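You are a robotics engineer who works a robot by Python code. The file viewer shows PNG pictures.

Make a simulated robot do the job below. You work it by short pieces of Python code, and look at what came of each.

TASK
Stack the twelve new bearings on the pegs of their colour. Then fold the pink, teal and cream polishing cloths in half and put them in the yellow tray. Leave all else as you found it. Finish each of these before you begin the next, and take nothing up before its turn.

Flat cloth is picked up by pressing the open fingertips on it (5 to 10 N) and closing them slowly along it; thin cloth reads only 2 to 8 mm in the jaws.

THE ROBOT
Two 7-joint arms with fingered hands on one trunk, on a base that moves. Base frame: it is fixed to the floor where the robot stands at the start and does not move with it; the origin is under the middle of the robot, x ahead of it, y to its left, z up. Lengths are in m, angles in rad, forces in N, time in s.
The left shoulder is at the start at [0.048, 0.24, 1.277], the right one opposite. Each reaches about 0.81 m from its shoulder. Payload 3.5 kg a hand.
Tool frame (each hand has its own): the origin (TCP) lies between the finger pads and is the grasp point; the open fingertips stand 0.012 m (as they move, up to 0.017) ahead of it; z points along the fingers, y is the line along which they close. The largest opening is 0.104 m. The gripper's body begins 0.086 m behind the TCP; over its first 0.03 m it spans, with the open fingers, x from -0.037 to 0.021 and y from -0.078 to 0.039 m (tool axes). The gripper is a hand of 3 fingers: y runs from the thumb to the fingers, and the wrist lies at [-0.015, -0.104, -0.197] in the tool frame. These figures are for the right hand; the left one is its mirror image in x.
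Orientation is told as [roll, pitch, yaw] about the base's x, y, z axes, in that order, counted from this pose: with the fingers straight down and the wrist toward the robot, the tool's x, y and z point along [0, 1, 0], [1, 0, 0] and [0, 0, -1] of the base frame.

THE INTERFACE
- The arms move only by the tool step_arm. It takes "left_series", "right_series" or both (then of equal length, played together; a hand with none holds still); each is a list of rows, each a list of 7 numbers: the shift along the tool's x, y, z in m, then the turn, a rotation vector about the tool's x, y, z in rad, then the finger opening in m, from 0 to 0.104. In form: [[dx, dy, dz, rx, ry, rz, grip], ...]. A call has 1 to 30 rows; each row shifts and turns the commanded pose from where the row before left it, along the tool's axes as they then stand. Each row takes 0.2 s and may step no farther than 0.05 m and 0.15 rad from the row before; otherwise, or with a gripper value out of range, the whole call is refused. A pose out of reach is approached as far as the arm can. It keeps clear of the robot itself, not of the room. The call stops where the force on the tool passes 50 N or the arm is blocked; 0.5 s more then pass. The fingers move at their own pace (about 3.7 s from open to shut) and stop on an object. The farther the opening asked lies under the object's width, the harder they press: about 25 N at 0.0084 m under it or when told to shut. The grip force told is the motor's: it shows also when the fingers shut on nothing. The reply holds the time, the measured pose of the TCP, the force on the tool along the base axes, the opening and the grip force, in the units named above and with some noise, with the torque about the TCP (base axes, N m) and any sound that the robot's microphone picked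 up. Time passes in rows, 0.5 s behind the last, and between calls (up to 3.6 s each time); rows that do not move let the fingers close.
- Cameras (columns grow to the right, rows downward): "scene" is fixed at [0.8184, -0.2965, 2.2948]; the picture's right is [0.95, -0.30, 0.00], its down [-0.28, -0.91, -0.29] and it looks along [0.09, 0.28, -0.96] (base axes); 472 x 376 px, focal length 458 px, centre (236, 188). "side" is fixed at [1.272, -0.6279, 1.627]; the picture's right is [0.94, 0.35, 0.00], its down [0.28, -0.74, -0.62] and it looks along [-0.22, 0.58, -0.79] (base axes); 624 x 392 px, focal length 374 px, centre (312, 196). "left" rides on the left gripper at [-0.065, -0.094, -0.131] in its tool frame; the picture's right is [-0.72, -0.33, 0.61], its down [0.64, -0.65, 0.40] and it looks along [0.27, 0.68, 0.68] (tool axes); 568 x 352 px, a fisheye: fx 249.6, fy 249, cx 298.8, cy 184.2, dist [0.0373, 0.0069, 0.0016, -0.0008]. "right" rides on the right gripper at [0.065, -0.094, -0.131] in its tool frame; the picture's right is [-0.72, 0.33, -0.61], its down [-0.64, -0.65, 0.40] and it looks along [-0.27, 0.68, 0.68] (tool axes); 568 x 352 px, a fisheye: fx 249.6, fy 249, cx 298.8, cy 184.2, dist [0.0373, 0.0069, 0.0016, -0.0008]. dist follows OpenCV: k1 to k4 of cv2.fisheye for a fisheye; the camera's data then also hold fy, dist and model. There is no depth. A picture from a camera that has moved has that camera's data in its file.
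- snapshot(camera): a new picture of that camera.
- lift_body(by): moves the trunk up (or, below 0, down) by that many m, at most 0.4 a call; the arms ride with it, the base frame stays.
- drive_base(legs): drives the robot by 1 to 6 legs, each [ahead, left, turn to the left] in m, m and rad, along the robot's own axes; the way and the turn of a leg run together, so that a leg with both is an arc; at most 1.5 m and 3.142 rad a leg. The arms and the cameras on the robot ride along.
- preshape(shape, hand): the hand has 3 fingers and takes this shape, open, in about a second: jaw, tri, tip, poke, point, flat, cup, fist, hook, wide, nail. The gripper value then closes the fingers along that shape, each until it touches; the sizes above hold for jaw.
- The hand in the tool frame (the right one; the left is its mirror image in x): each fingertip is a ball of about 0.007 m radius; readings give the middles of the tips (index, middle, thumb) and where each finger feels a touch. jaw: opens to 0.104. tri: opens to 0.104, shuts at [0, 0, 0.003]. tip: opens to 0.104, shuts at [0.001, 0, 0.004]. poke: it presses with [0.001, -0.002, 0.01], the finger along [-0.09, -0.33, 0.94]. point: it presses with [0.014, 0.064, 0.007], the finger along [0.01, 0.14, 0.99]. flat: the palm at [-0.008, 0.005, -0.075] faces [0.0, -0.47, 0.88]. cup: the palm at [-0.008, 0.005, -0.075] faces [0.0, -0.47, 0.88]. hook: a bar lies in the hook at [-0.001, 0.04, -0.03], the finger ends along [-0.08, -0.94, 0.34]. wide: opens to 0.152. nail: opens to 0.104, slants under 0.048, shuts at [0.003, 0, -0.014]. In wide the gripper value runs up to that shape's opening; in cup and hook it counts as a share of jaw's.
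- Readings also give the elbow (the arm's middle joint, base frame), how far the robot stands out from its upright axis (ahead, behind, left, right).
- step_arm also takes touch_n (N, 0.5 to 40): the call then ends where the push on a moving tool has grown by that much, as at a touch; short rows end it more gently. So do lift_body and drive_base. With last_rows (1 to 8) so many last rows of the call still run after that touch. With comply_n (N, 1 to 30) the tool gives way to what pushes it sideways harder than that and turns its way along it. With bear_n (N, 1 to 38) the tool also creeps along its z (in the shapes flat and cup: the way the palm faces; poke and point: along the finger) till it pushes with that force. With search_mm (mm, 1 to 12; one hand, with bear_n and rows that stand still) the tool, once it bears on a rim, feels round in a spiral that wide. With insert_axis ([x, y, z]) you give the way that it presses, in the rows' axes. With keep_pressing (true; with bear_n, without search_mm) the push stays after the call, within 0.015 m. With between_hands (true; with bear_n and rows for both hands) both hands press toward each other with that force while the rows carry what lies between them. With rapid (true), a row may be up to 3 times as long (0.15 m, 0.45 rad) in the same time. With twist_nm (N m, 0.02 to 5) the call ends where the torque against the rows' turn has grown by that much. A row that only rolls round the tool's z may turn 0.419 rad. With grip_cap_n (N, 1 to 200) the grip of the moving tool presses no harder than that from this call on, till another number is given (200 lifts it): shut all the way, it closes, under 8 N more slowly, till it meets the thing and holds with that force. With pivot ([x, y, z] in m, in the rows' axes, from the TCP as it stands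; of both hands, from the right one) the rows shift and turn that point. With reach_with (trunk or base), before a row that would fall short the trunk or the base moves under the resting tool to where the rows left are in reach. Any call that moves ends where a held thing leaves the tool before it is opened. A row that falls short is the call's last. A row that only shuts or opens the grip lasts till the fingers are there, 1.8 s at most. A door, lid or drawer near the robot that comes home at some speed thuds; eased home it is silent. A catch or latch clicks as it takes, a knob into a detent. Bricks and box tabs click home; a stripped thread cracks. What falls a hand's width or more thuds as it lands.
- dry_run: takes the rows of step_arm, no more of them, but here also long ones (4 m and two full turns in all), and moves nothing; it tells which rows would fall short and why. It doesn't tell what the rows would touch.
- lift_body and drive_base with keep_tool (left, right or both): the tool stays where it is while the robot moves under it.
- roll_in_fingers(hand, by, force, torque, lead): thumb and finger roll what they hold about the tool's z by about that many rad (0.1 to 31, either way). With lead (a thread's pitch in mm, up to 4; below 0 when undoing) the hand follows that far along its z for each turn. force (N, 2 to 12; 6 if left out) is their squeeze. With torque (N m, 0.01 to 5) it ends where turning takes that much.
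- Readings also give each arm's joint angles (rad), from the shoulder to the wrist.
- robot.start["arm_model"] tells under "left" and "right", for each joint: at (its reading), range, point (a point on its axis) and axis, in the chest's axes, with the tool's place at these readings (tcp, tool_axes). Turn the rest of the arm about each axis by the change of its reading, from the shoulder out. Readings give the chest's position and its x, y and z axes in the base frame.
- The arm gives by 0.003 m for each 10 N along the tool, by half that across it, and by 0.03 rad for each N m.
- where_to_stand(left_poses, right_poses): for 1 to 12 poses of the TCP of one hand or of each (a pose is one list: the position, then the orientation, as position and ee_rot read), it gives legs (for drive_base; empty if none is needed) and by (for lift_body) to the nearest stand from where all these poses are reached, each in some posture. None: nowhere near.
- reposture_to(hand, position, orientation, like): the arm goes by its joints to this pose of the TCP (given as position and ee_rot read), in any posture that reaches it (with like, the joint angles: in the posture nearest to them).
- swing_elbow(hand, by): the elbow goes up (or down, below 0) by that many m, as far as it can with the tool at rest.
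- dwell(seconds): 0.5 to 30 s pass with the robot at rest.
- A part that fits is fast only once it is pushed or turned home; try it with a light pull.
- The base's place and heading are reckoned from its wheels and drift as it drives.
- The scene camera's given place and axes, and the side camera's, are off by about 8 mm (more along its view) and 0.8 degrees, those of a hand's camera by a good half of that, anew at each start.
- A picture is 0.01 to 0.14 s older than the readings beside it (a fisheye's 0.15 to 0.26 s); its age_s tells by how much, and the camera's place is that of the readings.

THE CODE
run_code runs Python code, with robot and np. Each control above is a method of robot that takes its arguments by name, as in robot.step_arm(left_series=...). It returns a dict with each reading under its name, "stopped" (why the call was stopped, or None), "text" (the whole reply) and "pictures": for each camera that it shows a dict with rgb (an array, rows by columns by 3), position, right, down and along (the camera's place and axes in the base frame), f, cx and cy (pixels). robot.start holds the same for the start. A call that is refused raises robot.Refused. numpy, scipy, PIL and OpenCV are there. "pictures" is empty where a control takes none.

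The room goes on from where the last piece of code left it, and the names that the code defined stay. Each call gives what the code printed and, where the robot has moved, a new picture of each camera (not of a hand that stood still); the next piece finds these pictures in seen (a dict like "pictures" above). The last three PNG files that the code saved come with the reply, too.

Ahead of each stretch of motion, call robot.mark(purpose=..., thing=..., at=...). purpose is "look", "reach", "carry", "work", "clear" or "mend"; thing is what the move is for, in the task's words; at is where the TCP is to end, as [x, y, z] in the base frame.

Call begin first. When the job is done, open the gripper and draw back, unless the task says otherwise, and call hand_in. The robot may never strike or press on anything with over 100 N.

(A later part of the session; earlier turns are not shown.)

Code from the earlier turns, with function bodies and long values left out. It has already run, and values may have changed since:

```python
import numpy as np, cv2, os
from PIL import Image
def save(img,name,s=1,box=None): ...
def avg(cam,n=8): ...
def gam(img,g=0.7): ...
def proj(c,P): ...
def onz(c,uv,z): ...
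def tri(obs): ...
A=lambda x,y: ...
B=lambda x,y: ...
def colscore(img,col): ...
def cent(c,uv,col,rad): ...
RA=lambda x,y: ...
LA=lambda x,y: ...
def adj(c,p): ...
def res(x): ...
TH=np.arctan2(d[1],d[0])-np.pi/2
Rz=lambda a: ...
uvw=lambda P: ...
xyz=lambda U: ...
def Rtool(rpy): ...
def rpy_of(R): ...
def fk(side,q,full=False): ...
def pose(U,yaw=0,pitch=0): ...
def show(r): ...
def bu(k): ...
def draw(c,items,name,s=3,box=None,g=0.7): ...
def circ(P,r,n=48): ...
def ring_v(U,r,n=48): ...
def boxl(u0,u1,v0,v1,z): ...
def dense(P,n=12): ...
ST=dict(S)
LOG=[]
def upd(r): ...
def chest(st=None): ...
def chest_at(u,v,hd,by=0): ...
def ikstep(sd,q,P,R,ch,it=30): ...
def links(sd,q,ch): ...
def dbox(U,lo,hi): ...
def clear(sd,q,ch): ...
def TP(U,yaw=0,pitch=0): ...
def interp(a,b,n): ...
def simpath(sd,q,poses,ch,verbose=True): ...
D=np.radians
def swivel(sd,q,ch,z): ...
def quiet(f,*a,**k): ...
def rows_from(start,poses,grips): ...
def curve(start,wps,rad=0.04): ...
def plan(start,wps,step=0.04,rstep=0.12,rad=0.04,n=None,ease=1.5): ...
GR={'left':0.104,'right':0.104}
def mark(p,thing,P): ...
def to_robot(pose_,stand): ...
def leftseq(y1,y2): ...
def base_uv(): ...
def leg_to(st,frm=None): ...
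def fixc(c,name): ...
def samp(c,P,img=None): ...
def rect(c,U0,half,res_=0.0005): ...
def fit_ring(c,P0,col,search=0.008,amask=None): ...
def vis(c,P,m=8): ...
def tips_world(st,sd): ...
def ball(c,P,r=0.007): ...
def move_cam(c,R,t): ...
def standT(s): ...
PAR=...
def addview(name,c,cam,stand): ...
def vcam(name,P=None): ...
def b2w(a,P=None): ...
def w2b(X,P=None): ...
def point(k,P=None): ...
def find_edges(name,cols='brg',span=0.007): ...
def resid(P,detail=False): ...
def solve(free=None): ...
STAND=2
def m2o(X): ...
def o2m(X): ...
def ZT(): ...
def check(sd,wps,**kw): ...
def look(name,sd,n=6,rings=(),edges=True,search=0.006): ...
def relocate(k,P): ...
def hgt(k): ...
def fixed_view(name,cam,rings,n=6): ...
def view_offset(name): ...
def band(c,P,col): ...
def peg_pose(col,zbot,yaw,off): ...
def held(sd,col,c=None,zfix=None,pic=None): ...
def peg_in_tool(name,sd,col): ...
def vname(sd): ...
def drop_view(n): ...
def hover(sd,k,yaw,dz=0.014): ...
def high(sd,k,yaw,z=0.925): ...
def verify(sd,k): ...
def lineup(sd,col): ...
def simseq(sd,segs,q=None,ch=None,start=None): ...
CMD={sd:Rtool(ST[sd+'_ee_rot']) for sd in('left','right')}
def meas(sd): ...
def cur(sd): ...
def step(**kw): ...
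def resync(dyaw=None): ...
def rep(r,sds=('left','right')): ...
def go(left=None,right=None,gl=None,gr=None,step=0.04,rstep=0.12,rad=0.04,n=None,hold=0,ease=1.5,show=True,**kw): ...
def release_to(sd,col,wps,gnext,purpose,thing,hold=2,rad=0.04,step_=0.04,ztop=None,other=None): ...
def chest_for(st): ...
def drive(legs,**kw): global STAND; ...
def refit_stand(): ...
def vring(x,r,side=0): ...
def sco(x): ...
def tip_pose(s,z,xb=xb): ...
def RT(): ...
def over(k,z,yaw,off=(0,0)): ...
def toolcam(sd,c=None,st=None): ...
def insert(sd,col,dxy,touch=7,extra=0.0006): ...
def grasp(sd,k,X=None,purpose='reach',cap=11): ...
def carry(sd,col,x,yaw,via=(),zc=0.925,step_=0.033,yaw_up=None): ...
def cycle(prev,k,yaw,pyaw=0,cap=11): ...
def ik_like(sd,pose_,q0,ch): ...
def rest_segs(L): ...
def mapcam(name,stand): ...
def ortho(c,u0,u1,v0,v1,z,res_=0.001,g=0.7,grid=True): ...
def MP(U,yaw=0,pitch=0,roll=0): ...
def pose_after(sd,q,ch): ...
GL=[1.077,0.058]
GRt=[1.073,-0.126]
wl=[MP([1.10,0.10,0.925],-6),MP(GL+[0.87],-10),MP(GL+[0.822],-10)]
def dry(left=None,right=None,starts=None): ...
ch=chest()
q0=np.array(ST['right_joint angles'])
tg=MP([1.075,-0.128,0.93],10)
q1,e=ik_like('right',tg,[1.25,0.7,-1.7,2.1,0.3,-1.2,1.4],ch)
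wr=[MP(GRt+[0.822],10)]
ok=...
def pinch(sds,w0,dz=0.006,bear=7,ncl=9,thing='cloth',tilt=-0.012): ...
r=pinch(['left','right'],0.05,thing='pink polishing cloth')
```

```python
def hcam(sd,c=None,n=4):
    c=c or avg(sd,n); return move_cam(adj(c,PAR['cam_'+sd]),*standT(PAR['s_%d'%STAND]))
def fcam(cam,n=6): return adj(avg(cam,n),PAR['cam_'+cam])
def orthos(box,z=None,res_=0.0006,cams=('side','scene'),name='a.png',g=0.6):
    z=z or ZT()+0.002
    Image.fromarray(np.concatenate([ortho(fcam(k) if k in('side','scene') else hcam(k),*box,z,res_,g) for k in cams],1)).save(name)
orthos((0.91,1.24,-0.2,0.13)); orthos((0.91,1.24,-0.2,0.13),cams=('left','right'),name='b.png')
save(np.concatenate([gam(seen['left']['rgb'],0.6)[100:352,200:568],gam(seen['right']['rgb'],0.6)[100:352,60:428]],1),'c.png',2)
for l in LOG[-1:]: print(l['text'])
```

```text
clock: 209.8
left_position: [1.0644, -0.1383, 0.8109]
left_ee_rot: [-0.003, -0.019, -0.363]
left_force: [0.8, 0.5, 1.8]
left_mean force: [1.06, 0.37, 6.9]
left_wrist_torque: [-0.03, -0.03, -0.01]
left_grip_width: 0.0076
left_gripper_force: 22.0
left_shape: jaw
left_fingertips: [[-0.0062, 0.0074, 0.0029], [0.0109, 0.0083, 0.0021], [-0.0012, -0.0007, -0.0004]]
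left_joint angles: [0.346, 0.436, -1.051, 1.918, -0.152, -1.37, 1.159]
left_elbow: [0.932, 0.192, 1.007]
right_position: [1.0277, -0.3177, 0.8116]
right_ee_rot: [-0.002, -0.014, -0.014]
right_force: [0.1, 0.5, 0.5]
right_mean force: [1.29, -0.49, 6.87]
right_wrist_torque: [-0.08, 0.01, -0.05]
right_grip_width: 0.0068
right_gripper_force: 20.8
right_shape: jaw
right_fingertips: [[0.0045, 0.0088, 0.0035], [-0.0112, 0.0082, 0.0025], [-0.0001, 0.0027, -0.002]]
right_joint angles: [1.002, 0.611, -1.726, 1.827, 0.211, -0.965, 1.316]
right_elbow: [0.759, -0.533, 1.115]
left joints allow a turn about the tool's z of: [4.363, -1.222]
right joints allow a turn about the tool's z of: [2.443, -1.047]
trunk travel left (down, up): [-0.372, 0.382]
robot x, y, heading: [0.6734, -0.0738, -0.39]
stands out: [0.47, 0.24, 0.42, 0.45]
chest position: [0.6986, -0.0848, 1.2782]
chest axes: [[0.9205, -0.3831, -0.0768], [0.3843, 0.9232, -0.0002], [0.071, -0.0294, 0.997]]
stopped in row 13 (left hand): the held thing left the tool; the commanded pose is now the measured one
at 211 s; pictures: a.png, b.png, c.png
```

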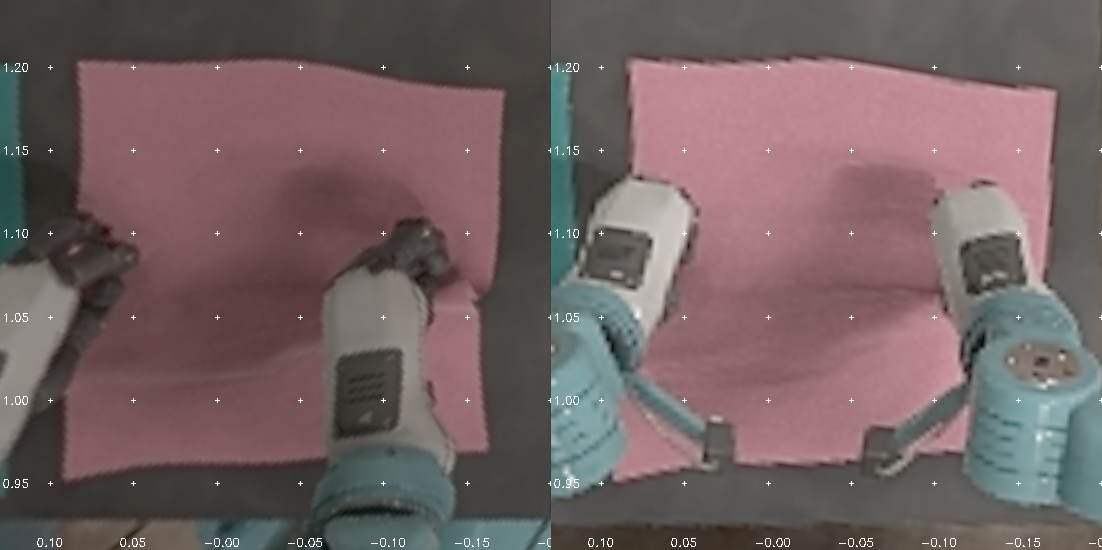

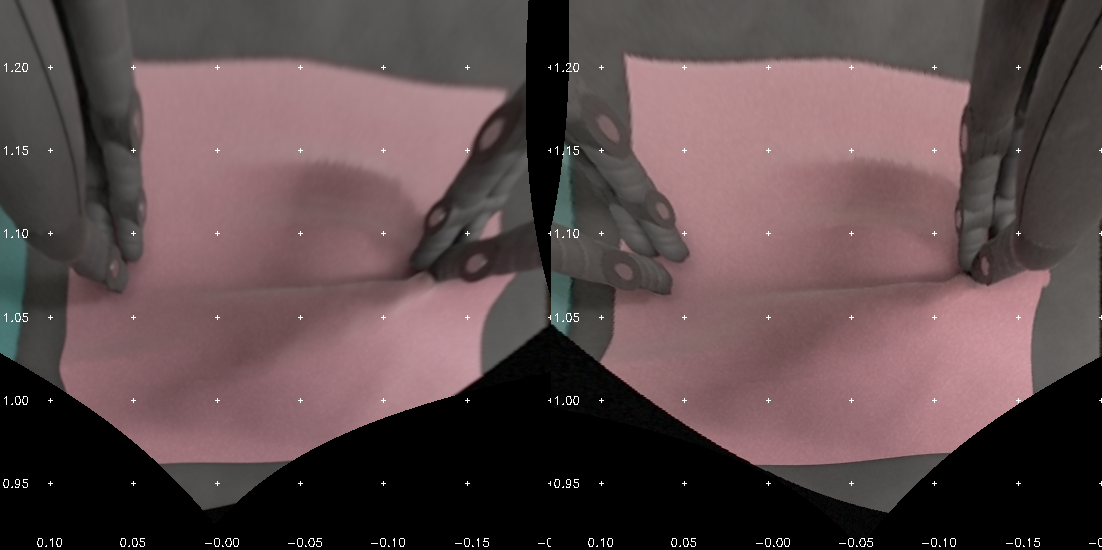

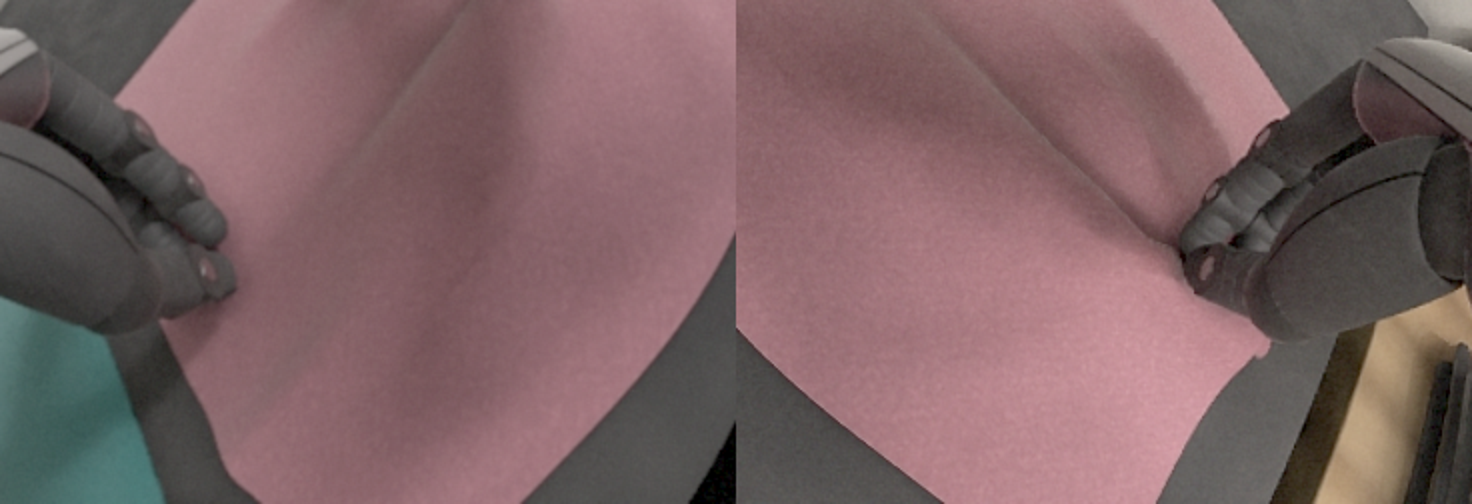

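```python
resync(); GR['right']=0.0
t=MP([1.076,0.052,0.823],-8)
mark('mend','pink polishing cloth',t[0])
ps=[(cur('left')[0]+[0,0,0.007],cur('left')[1]),t,t,t]
r=step(left_series=rows_from(cur('left'),ps,[0.008,0.02,0.074,0.074]),right_series=[[0,0,0,0,0,0,0.0]]*4); rep(r)
if r['left_grip_width']<0.068:
    r=step(left_series=[[0,0,0,0,0,0,0.076]]); rep(r,['left'])
```

```text
t 211.8 stopped: stopped in row 3 (right hand): the held thing left the tool; the commanded pose is now the measured one {}
  left uvz [1.0701 0.0543 0.8229] rpy [-0.2  0.  -8. ] F [0.5, 0.3, 0.1] w 0.0445 gf 0.1 elb [0.88 0.35 1.  ] q [ 0.36  0.4  -1.03  1.94 -0.14 -1.45  1.16]
  right uvz [ 1.0689 -0.1225  0.8111] rpy [-0.1 -0.8  9.9] F [0.2, 0.0, 0.3] w 0.0011 gf 24.9 elb [ 0.84 -0.38  1.12] q [ 1.    0.61 -1.73  1.83  0.21 -0.96  1.32]
t 212.6 stopped: None {'left_mean force': [0.58, 0.37, 0.02]}
  left uvz [1.0701 0.0543 0.8229] rpy [-0.2  0.  -8. ] F [0.2, 0.1, 0.1] w 0.0771 gf 0.0 elb [0.88 0.35 1.  ] q [ 0.36  0.4  -1.03  1.94 -0.14 -1.45  1.16]
at 213 s; pictures: scene, right, left, side
```

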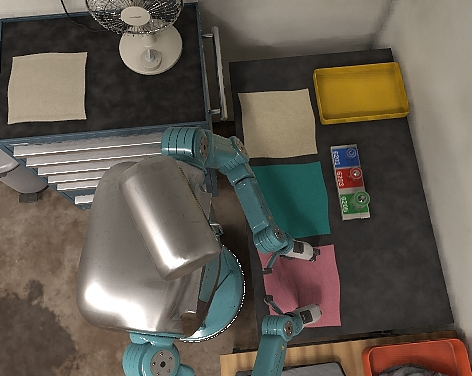

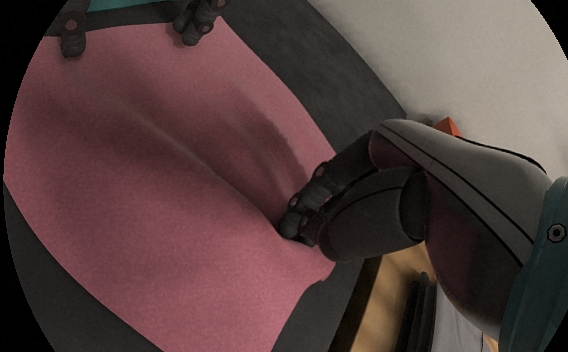

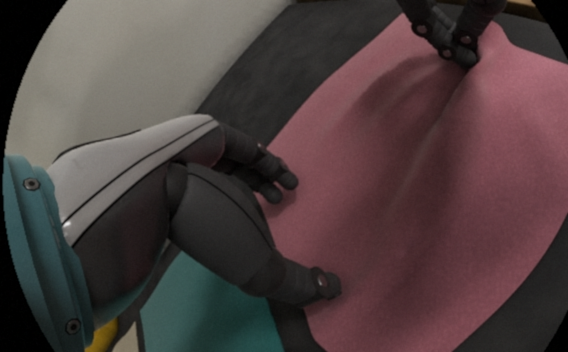

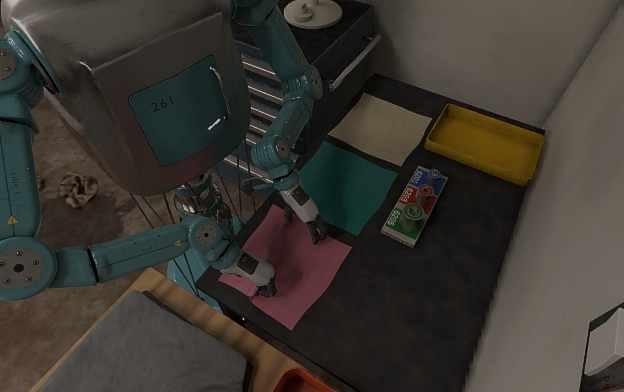

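```python
print(ST['right_fingertips'],ST.get('right_touch'),LOG[-1].get('right_touch'),LOG[-1]['right_grip_width'])
a=gam(avg('right',8)['rgb'],0.5)[160:300,230:370]; b=gam(avg('left',8)['rgb'],0.5)[0:100,410:510]; s_=gam(avg('side',8)['rgb'],0.5)[260:330,235:305]
f=lambda im:np.array(Image.fromarray(im).resize((560,560),Image.BICUBIC))
Image.fromarray(np.concatenate([f(a),f(b),f(s_)],1)).save('a.png')
```

```text
[[0.0064, -0.0012, 0.0008], [-0.0124, 0.0041, 0.0014], [-0.0015, 0.0115, -0.0036]] None None 0.0
at 213 s; pictures: a.png
```

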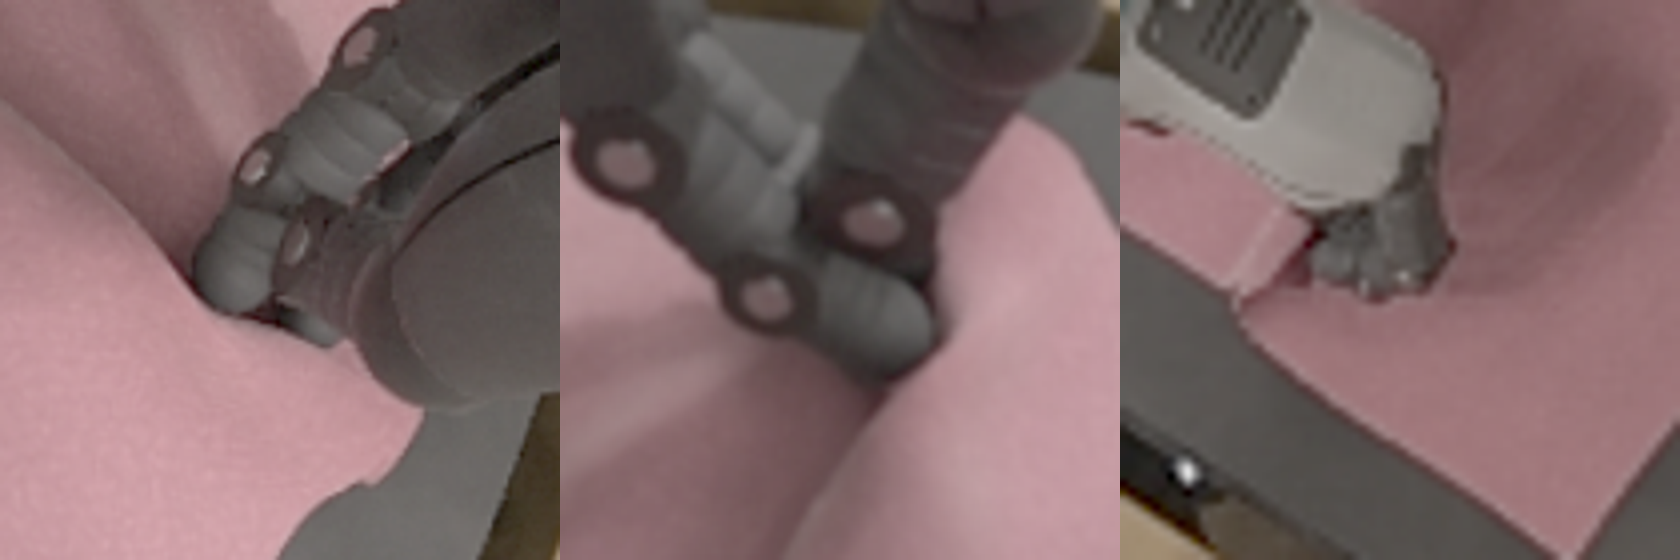

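```python
resync()
t=MP([1.073,-0.126,0.828],8)
mark('mend','pink polishing cloth',t[0])
P,R=cur('right'); ps=[(P+[0,0,0.006],R),t,t,t]
r=step(right_series=rows_from(cur('right'),ps,[0.012,0.03,0.056,0.056])+[[0,0,0,0,0,0,0.056]]*2); rep(r,['right']); print(r['right_fingertips'])
orthos((0.91,1.24,-0.2,0.13))
```

```text
t 214.8 stopped: None {'right_mean force': [0.17, -0.32, 0.14]}
  right uvz [ 1.0674 -0.123   0.8278] rpy [0.1 0.1 8.4] F [0.1, -0.3, 0.1] w 0.0555 gf 0.1 elb [ 0.85 -0.39  1.12] q [ 1.02  0.62 -1.71  1.88  0.26 -1.02  1.31]
[[0.006, 0.0347, 0.0043], [-0.0115, 0.0359, 0.0038], [-0.0016, -0.0357, 0.0032]]
at 215 s; pictures: scene, right, side, a.png
```

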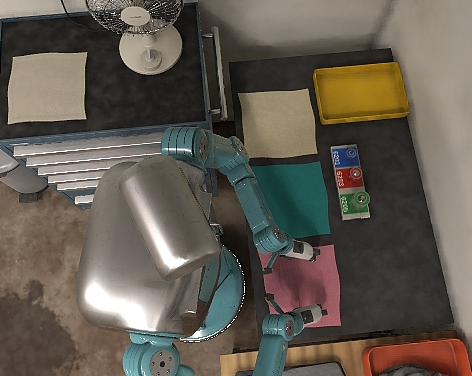

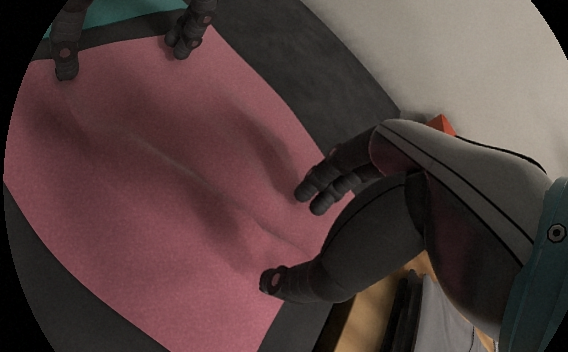

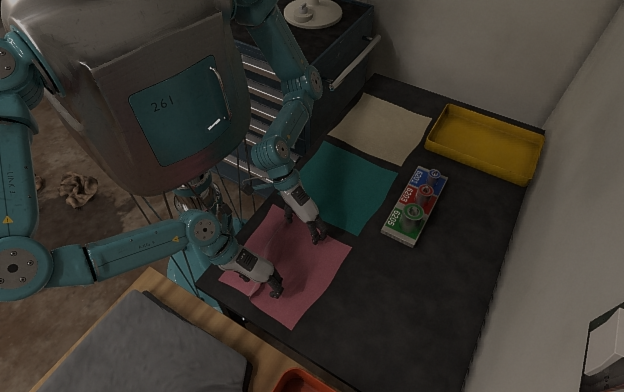

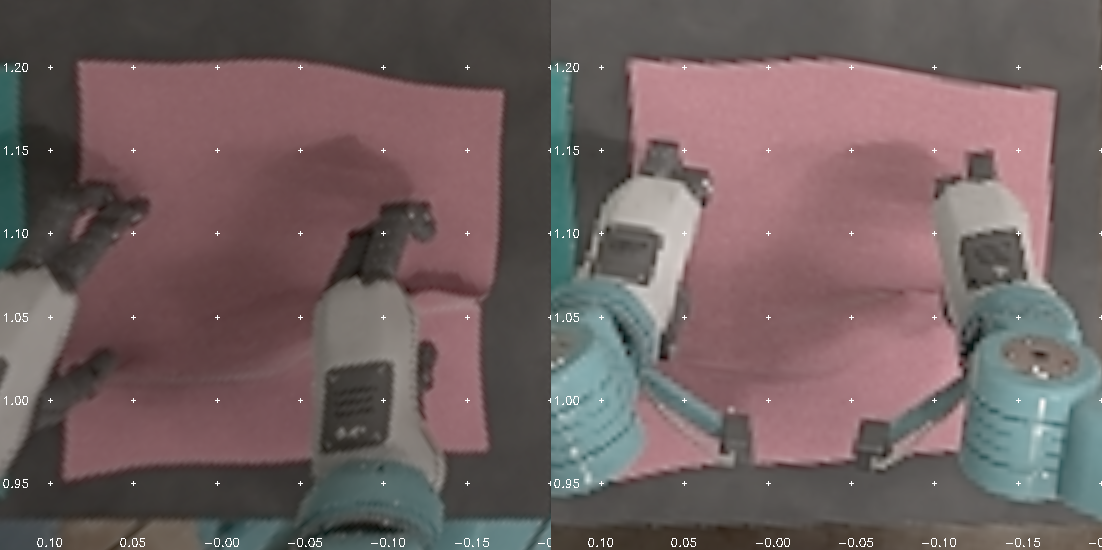

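```python
tl_=MP([1.079,0.052,0.8145],-8); tr_=MP([1.077,-0.126,0.8145],8)
def prow(sd,t,w0,w1,ncl):
    P,R=cur(sd); ps=[((P+t[0])/2*[1,1,0]*0+np.r_[t[0][:2],t[0][2]+0.004],t[1]),t,t,t,t]
    rows=rows_from((P,R),ps,[w0]*5); return rows+[[0,0,0,0,0,0,float(g)] for g in np.linspace(w0,w1,ncl+1)[1:]]
mark('mend','pink polishing cloth',tl_[0])
r=step(left_series=prow('left',tl_,0.076,0.016,10),right_series=prow('right',tr_,0.056,0.016,10),bear_n=7,grip_cap_n=8); rep(r)
for sd in('left','right'): print(r[sd+'_fingertips'])
def closeups(name='a.png'):
    a=gam(avg('left',6)['rgb'],0.5); b=gam(avg('right',6)['rgb'],0.5)
    f=lambda im:np.array(Image.fromarray(im).resize((480,480),Image.BICUBIC))
    Image.fromarray(np.concatenate([np.concatenate([f(a[160:310,225:375]),f(b[160:310,220:370])],1),np.concatenate([f(b[0:120,70:190]),f(a[0:120,400:520])],1)],0)).save(name)
closeups()
```

```text
t 218.9 stopped: None {'left_mean force': [1.2, -0.18, 6.91], 'right_mean force': [1.16, -0.08, 7.06]}
  left uvz [1.0761 0.0542 0.8114] rpy [-0.2 -0.7 -8. ] F [4.0, -1.4, 6.7] w 0.0217 gf 8.4 elb [0.88 0.35 1.  ] q [ 0.35  0.39 -1.03  1.89 -0.16 -1.4   1.16]
  right uvz [ 1.074  -0.1223  0.8116] rpy [ 0.1 -0.5  8. ] F [3.4, 0.8, 5.7] w 0.0217 gf 8.1 elb [ 0.84 -0.38  1.11] q [ 0.99  0.6  -1.7   1.81  0.22 -0.98  1.32]
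[[-0.0057, 0.0169, 0.003], [0.0106, 0.015, 0.0032], [-0.0013, -0.0104, 0.0005]]
[[0.0058, 0.0129, 0.0025], [-0.0117, 0.0196, 0.0032], [0.0008, -0.0084, 0.0009]]
at 219 s; pictures: scene, right, left, side, a.png
```

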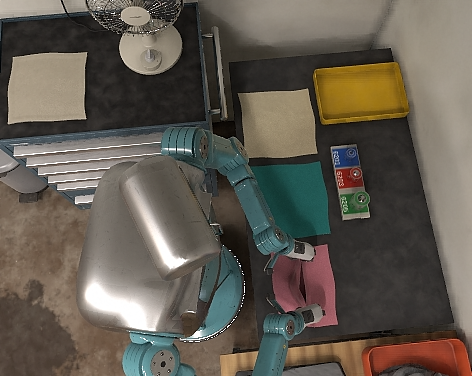

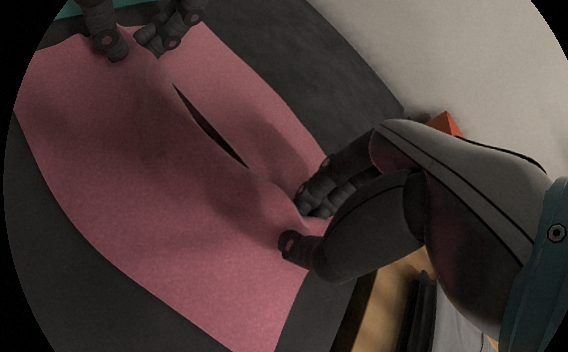

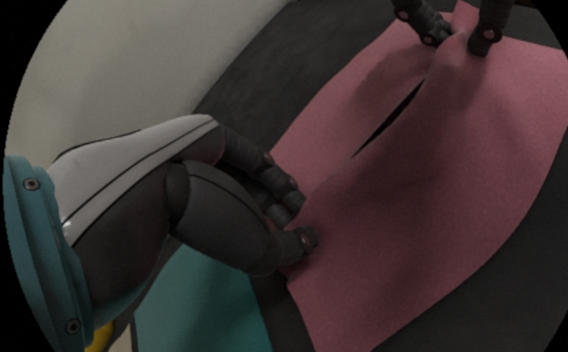

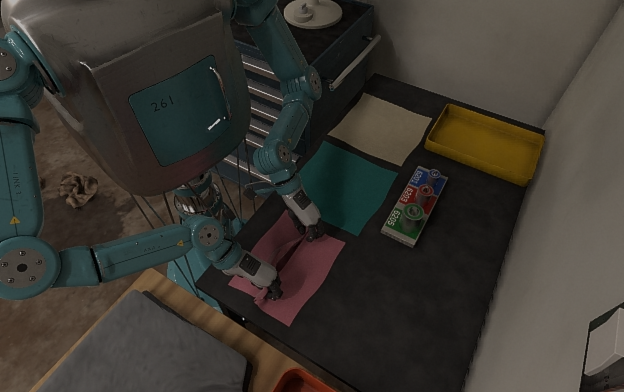

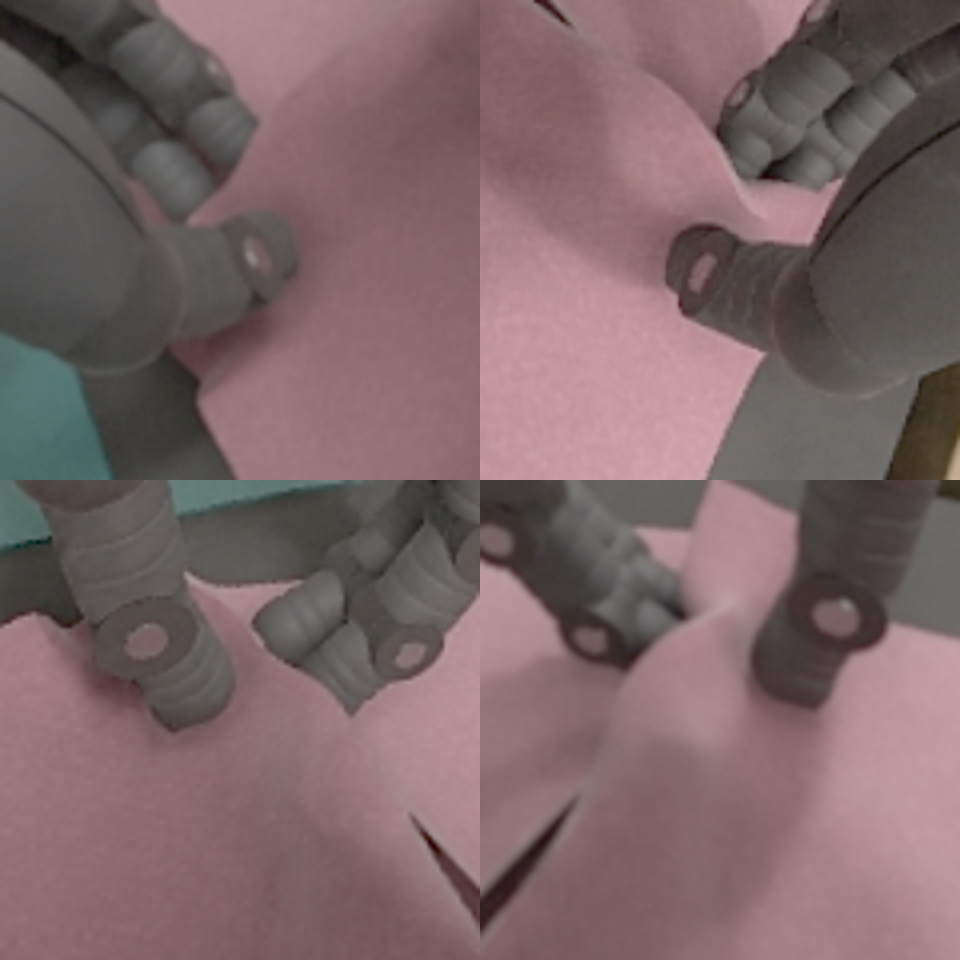

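```python
rows=[[0,0,0,-0.03,0,0,0.012],[0,0,0,-0.03,0,0,0.008]]+[[0,0,0,0,0,0,0.004]]*3
r=step(left_series=rows,right_series=rows,bear_n=3,grip_cap_n=8); rep(r)
for sd in('left','right'): print(r[sd+'_fingertips'])
closeups()
```

```text
t 220.7 stopped: None {'left_mean force': [0.9, -1.44, 3.8], 'right_mean force': [0.72, -0.51, 3.72]}
  left uvz [1.0733 0.0545 0.8115] rpy [ 0.  -3.6 -8. ] F [0.7, -1.4, 2.8] w 0.0114 gf 8.4 elb [0.87 0.35 1.  ] q [ 0.33  0.4  -1.06  1.9  -0.24 -1.38  1.19]
  right uvz [ 1.0718 -0.1223  0.8113] rpy [ 0.  -3.4  8.1] F [0.4, -0.6, 3.2] w 0.0144 gf 7.9 elb [ 0.84 -0.38  1.11] q [ 0.96  0.61 -1.69  1.83  0.13 -0.98  1.36]
[[-0.0064, 0.0117, 0.0027], [0.0103, 0.0094, 0.0036], [-0.0009, -0.0069, 0.0006]]
[[0.006, 0.0107, 0.0025], [-0.0108, 0.0132, 0.0032], [0.001, -0.0063, 0.0013]]
at 221 s; pictures: scene, right, left, side, a.png
```

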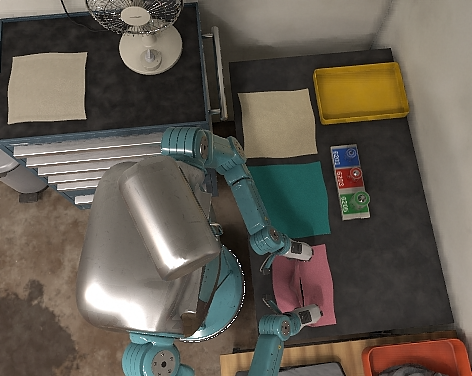

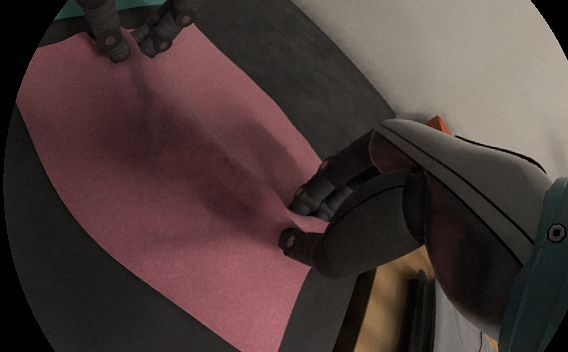

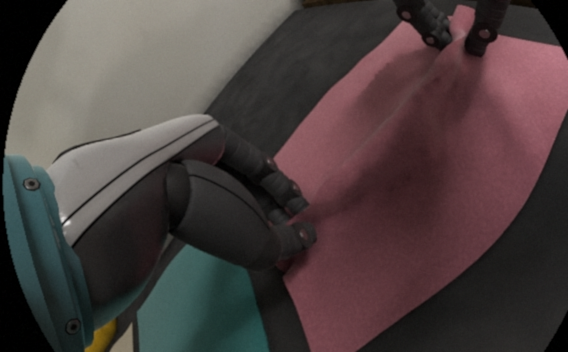

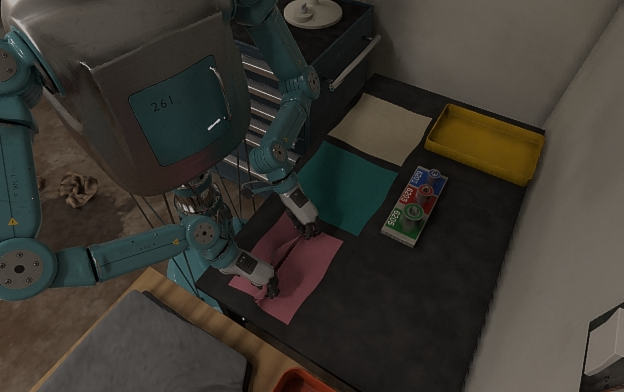

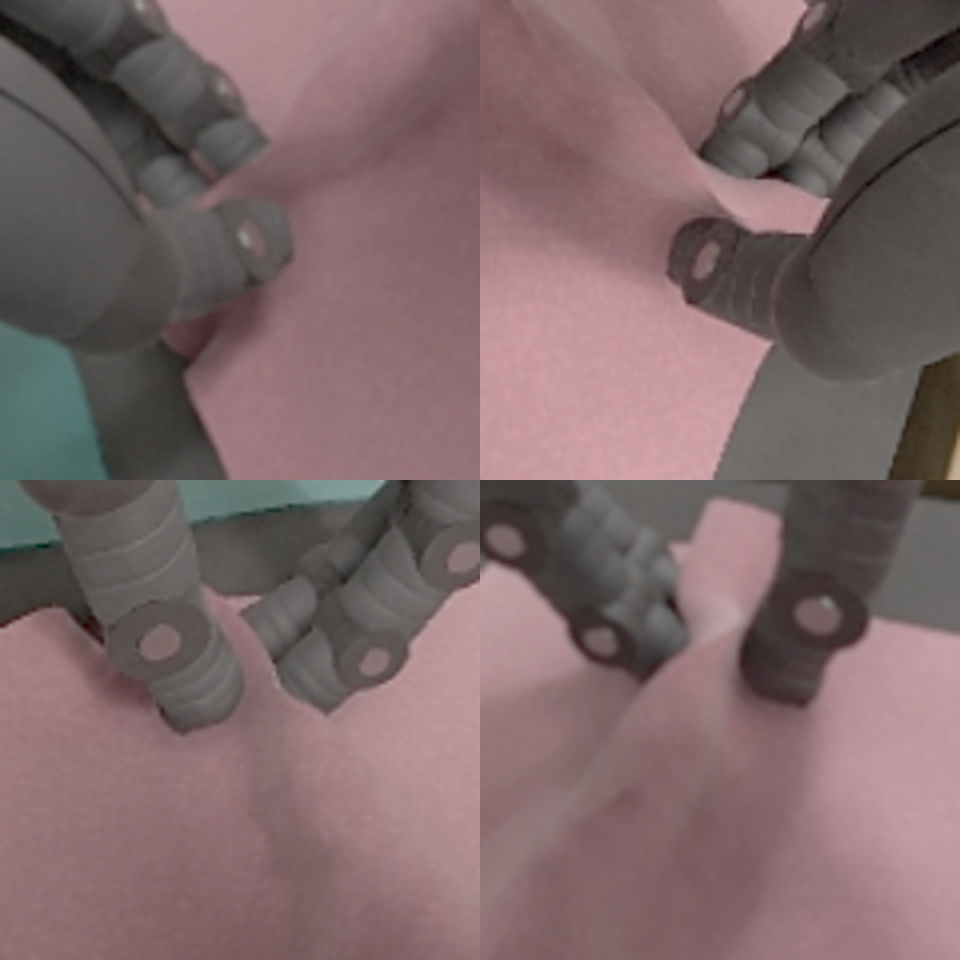

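```python
resync()
def lift_rows(sd,dzs,g):
    P,R=cur(sd); return rows_from((P,R),[(P+[0,0,z],R) for z in dzs],[g]*len(dzs))
dzs=[0.002,0.005,0.010,0.018,0.028,0.04,0.052,0.06]
mark('work','pink polishing cloth',cur('left')[0]+[0,0,0.06])
r=step(left_series=lift_rows('left',dzs,0.003),right_series=lift_rows('right',dzs,0.003),grip_cap_n=8); rep(r)
for sd in('left','right'): print(r[sd+'_fingertips'])
save(gam(avg('side',6)['rgb'],0.6),'b.png',6,(195,170,375,335))
```

```text
t 222.8 stopped: None {}
  left uvz [1.073  0.0554 0.87  ] rpy [ 0.1 -3.4 -8. ] F [0.6, 0.1, -0.3] w 0.0061 gf 8.1 elb [0.89 0.35 1.01] q [ 0.36  0.4  -1.    2.08 -0.17 -1.57  1.11]
  right uvz [ 1.0711 -0.1229  0.8696] rpy [ 0.  -3.3  8.1] F [0.7, 0.1, -0.2] w 0.0084 gf 7.9 elb [ 0.84 -0.4   1.13] q [ 1.03  0.67 -1.64  2.    0.25 -1.1   1.3 ]
[[-0.0065, 0.0082, 0.0028], [0.0105, 0.0082, 0.0034], [-0.0009, -0.0057, 0.0011]]
[[0.006, 0.0097, 0.0033], [-0.0098, 0.0111, 0.0028], [0.0018, -0.0051, 0.0022]]
at 223 s; pictures: scene, right, left, side, b.png
```

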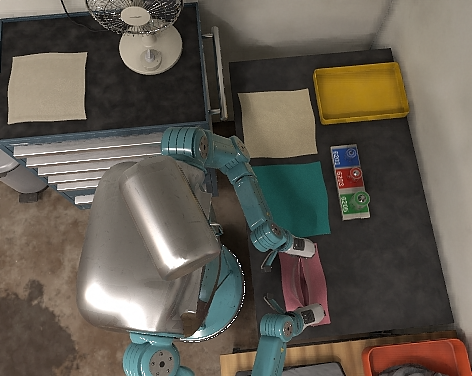

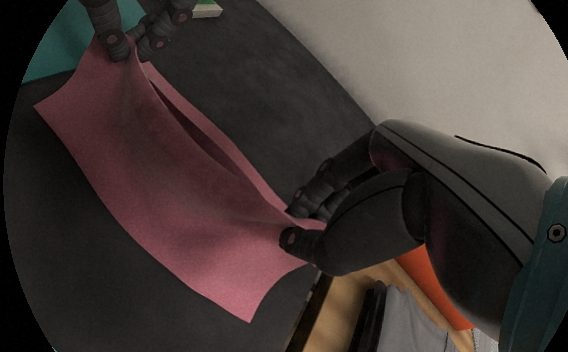

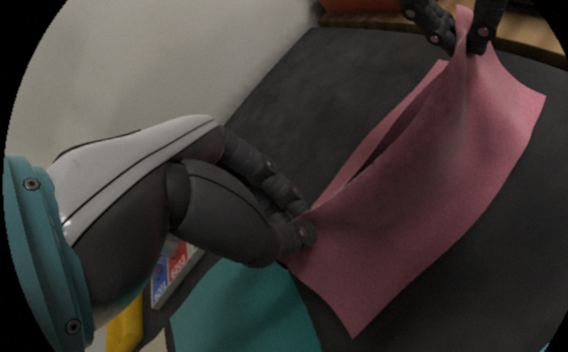

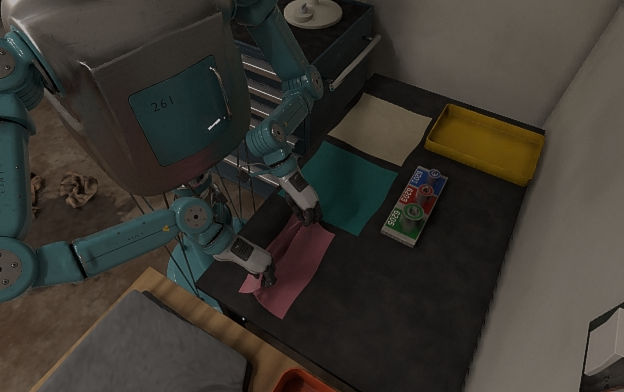

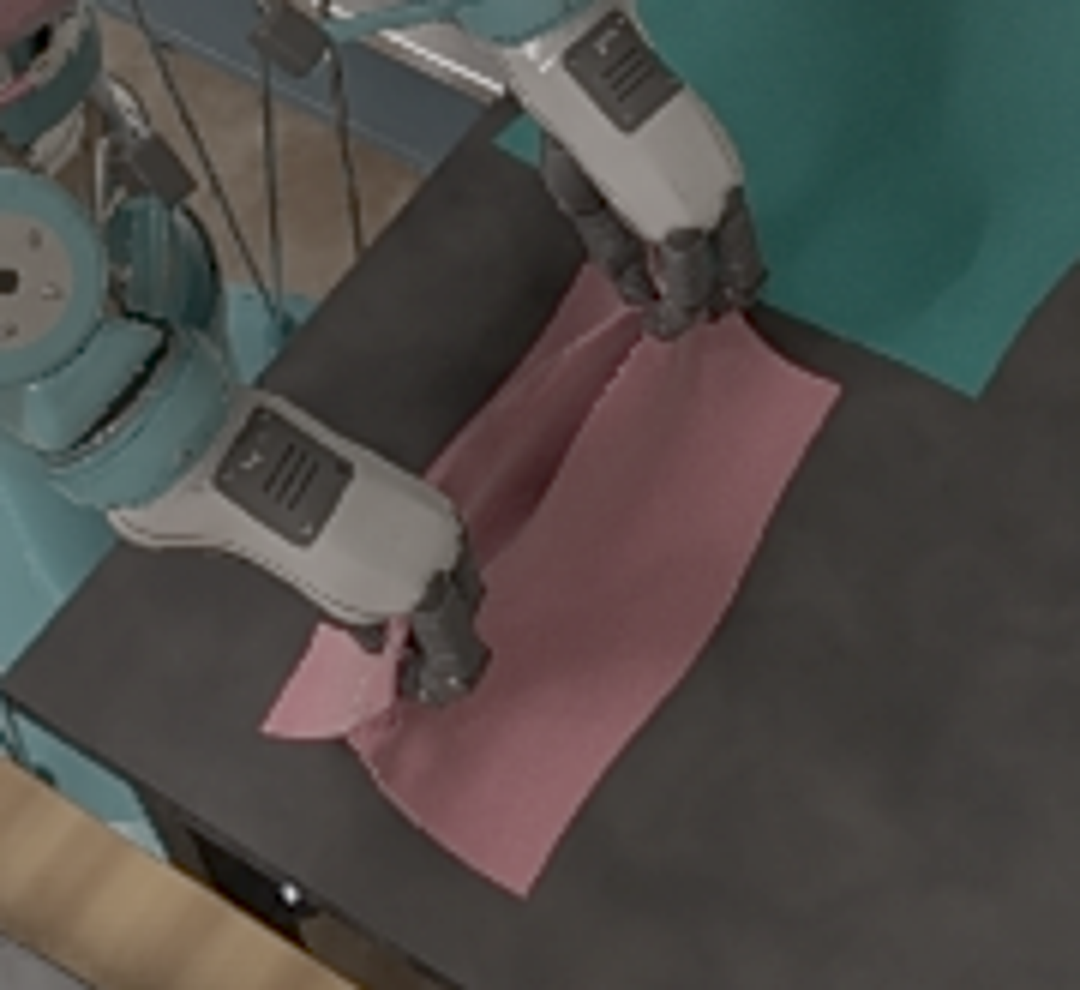

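```python
def shift(sd,dU,pitch=None,yaw=None):
    P,R=cur(sd)
    if pitch is not None or yaw is not None:
        e=rpy_of(Rz(-TH)@R); R=Rz(TH+(e[2] if yaw is None else D(yaw)))@Rtool([0,e[1] if pitch is None else D(pitch),0])
    return P+xyz(dU),R
wl=[shift('left',[-0.005,0.001,0.075],0)]; wr=[shift('right',[-0.005,-0.001,0.075],0)]
dry(wl,wr)
mark('work','pink polishing cloth',wl[0][0])
r=go(left=wl,right=wr,step=0.014,hold=2)
for sd in('left','right'): print(r[sd+'_fingertips'])
save(gam(avg('side',6)['rgb'],0.6),'b.png',6,(185,160,365,325))
save(np.concatenate([gam(avg('left',4)['rgb'],0.6)[0:352,230:568],gam(avg('right',4)['rgb'],0.6)[0:352,30:368]],1),'c.png',2.2)
```

```text
dry: ['every row is in reach']
t 225.1 stopped: None {'left_mean force': [0.79, -0.05, -0.1], 'right_mean force': [0.16, -0.17, 0.13]}
  left uvz [1.0682 0.0564 0.9451] rpy [-0.1  0.1 -8. ] F [0.8, -0.1, 0.1] w 0.0061 gf 7.6 elb [0.91 0.33 1.01] q [ 0.48  0.35 -0.92  2.24 -0.01 -1.85  1.01]
  right uvz [ 1.0663 -0.1238  0.9447] rpy [ 0.  -0.2  8. ] F [0.1, 0.0, 0.0] w 0.0084 gf 8.2 elb [ 0.85 -0.41  1.17] q [ 1.2   0.7  -1.57  2.16  0.51 -1.26  1.23]
[[-0.0063, 0.0082, 0.0027], [0.0105, 0.0082, 0.0034], [-0.0027, -0.0062, 0.0016]]
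[[0.0065, 0.0091, 0.0027], [-0.0111, 0.0094, 0.0031], [0.0018, -0.0051, 0.0022]]
at 226 s; pictures: scene, right, left, side, b.png, c.png
```

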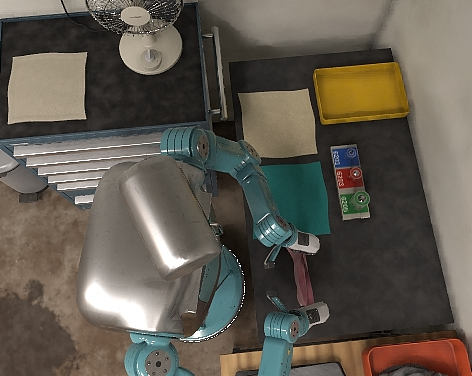

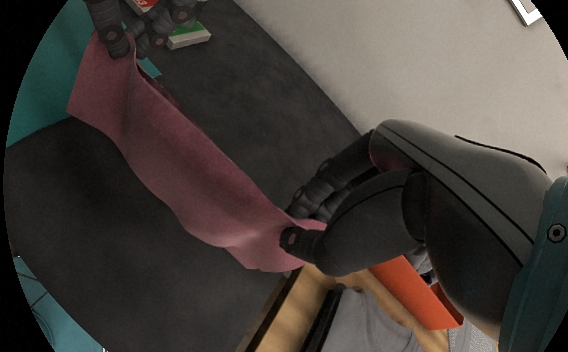

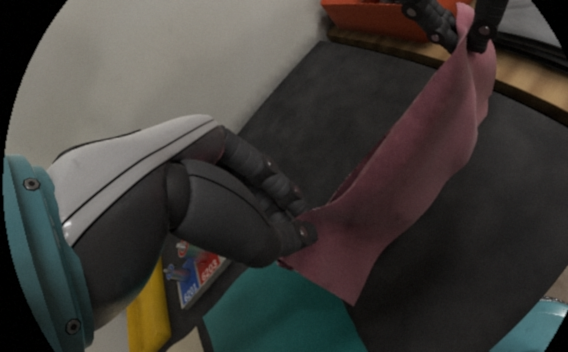

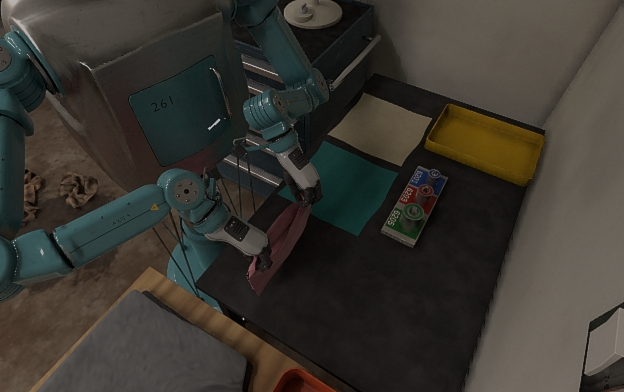

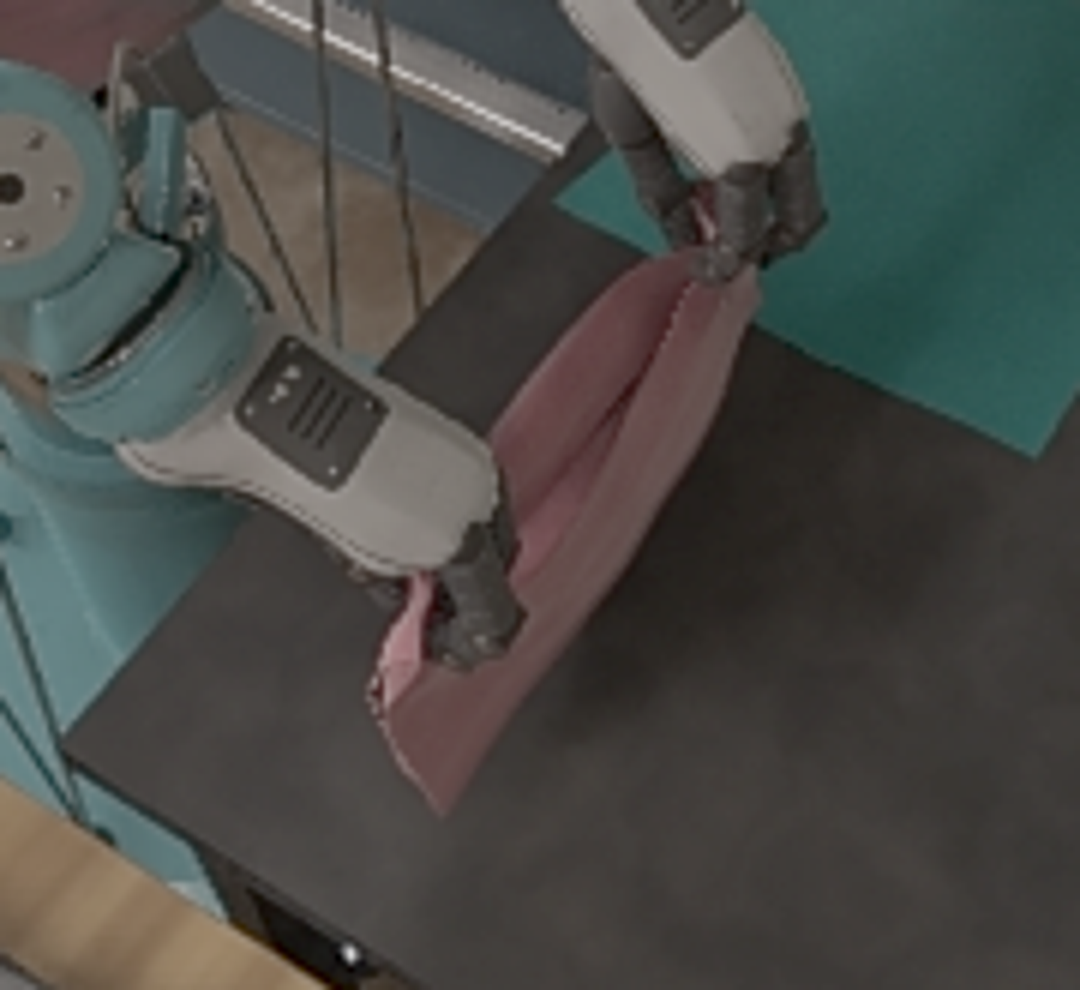

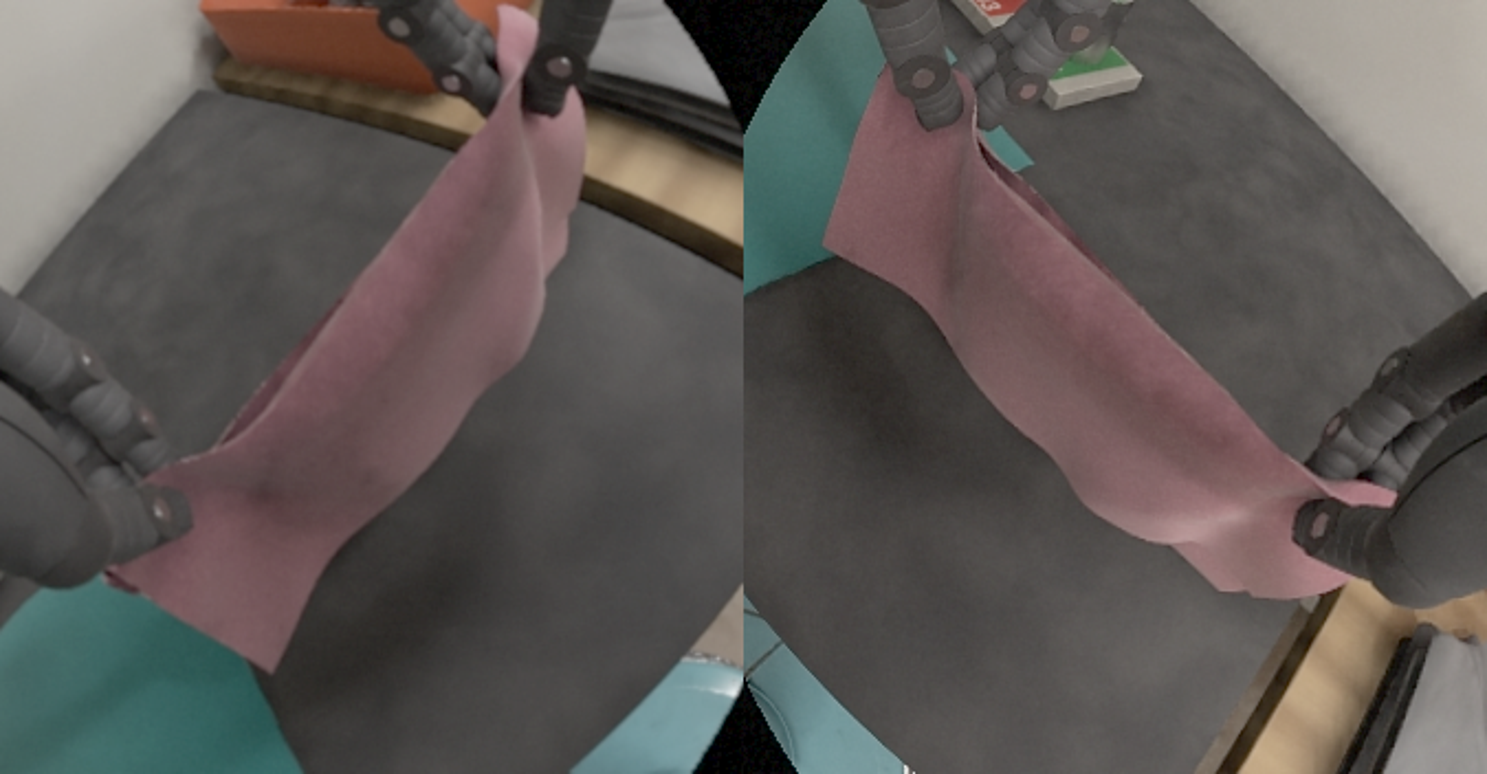

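```python
cl=hcam('left'); cr=hcam('right'); cs=fcam('side')
Lp=lambda x,y:(230+x/2.2,y/2.2); Rp=lambda x,y:(30+(x-743.6)/2.2,y/2.2)
for nme,o in{'near flap left corner':[(cl,Lp(273,672)),(cr,Rp(823,246))],'near flap right corner':[(cl,Lp(548,280)),(cr,Rp(1221,591))],'wave':[(cl,Lp(522,362)),(cr,Rp(1085,503))],'ridge tip':[(cl,Lp(512,5)),(cr,Rp(1396,493))]}.items():
    P,e=tri(o); print(nme,np.round(uvw(P),3),np.round(e,4))
for z in(0.82,0.83,0.84): print('far right corner if z',z,np.round(uvw(onz(cs,(185+442/6,160+818/6),z)),3))
print(uvw(o2m(cur('left')[0])),uvw(o2m(cur('right')[0])))
def laypath(v,yaw,u0=1.33):
    return [MP([u0,v,0.945],yaw,10),MP([u0-0.004,v,0.918],yaw,15),MP([u0-0.045,v,0.872],yaw,25),MP([u0-0.09,v,0.838],yaw,33),MP([u0-0.125,v,0.823],yaw,35)]
wl=laypath(0.053,-8); wr=laypath(-0.128,8); check('left',wl); check('right',wr); dry(wl,wr)
```

```text
near flap left corner [1.036 0.085 0.859] [0.0005 0.0005]
near flap right corner [ 1.113 -0.172  0.748] [0.0003 0.0003]
wave [ 1.052 -0.073  0.858] [0.0003 0.0003]
ridge tip [ 1.07  -0.129  0.974] [0.001 0.001]
far right corner if z 0.82 [ 1.084 -0.15   0.82 ]
far right corner if z 0.83 [ 1.087 -0.153  0.83 ]
far right corner if z 0.84 [ 1.091 -0.156  0.84 ]
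[1.0742 0.0534 0.9451] [ 1.0716 -0.1269  0.9447]
check left 13 rows; err 0.0001 {'cab': 0.112, 'fan': 0.303, 'wall': 0.163, 'tab': 0.048} elbow [1.   0.23 1.09] [ 0.89  0.05 -0.69  0.84  0.5  -1.48  0.52]
check right 13 rows; err 0.0422 {'cab': 0.542, 'fan': 0.747, 'wall': 0.179, 'tab': 0.093} elbow [ 0.95 -0.15  1.16] [ 1.22 -0.25 -1.49  0.08  1.34 -1.13  0.01]
dry: ['right hand would fall short: row 1, 2, 3, 4, 5 (row 1: the arm is stretched; short by 0.017 m and 0.017 rad; the last pose is in reach with the trunk moved by -0.15 m; with reach_with the robot looks for a place from which the rows are in reach)']
at 226 s; pictures: scene, side
```

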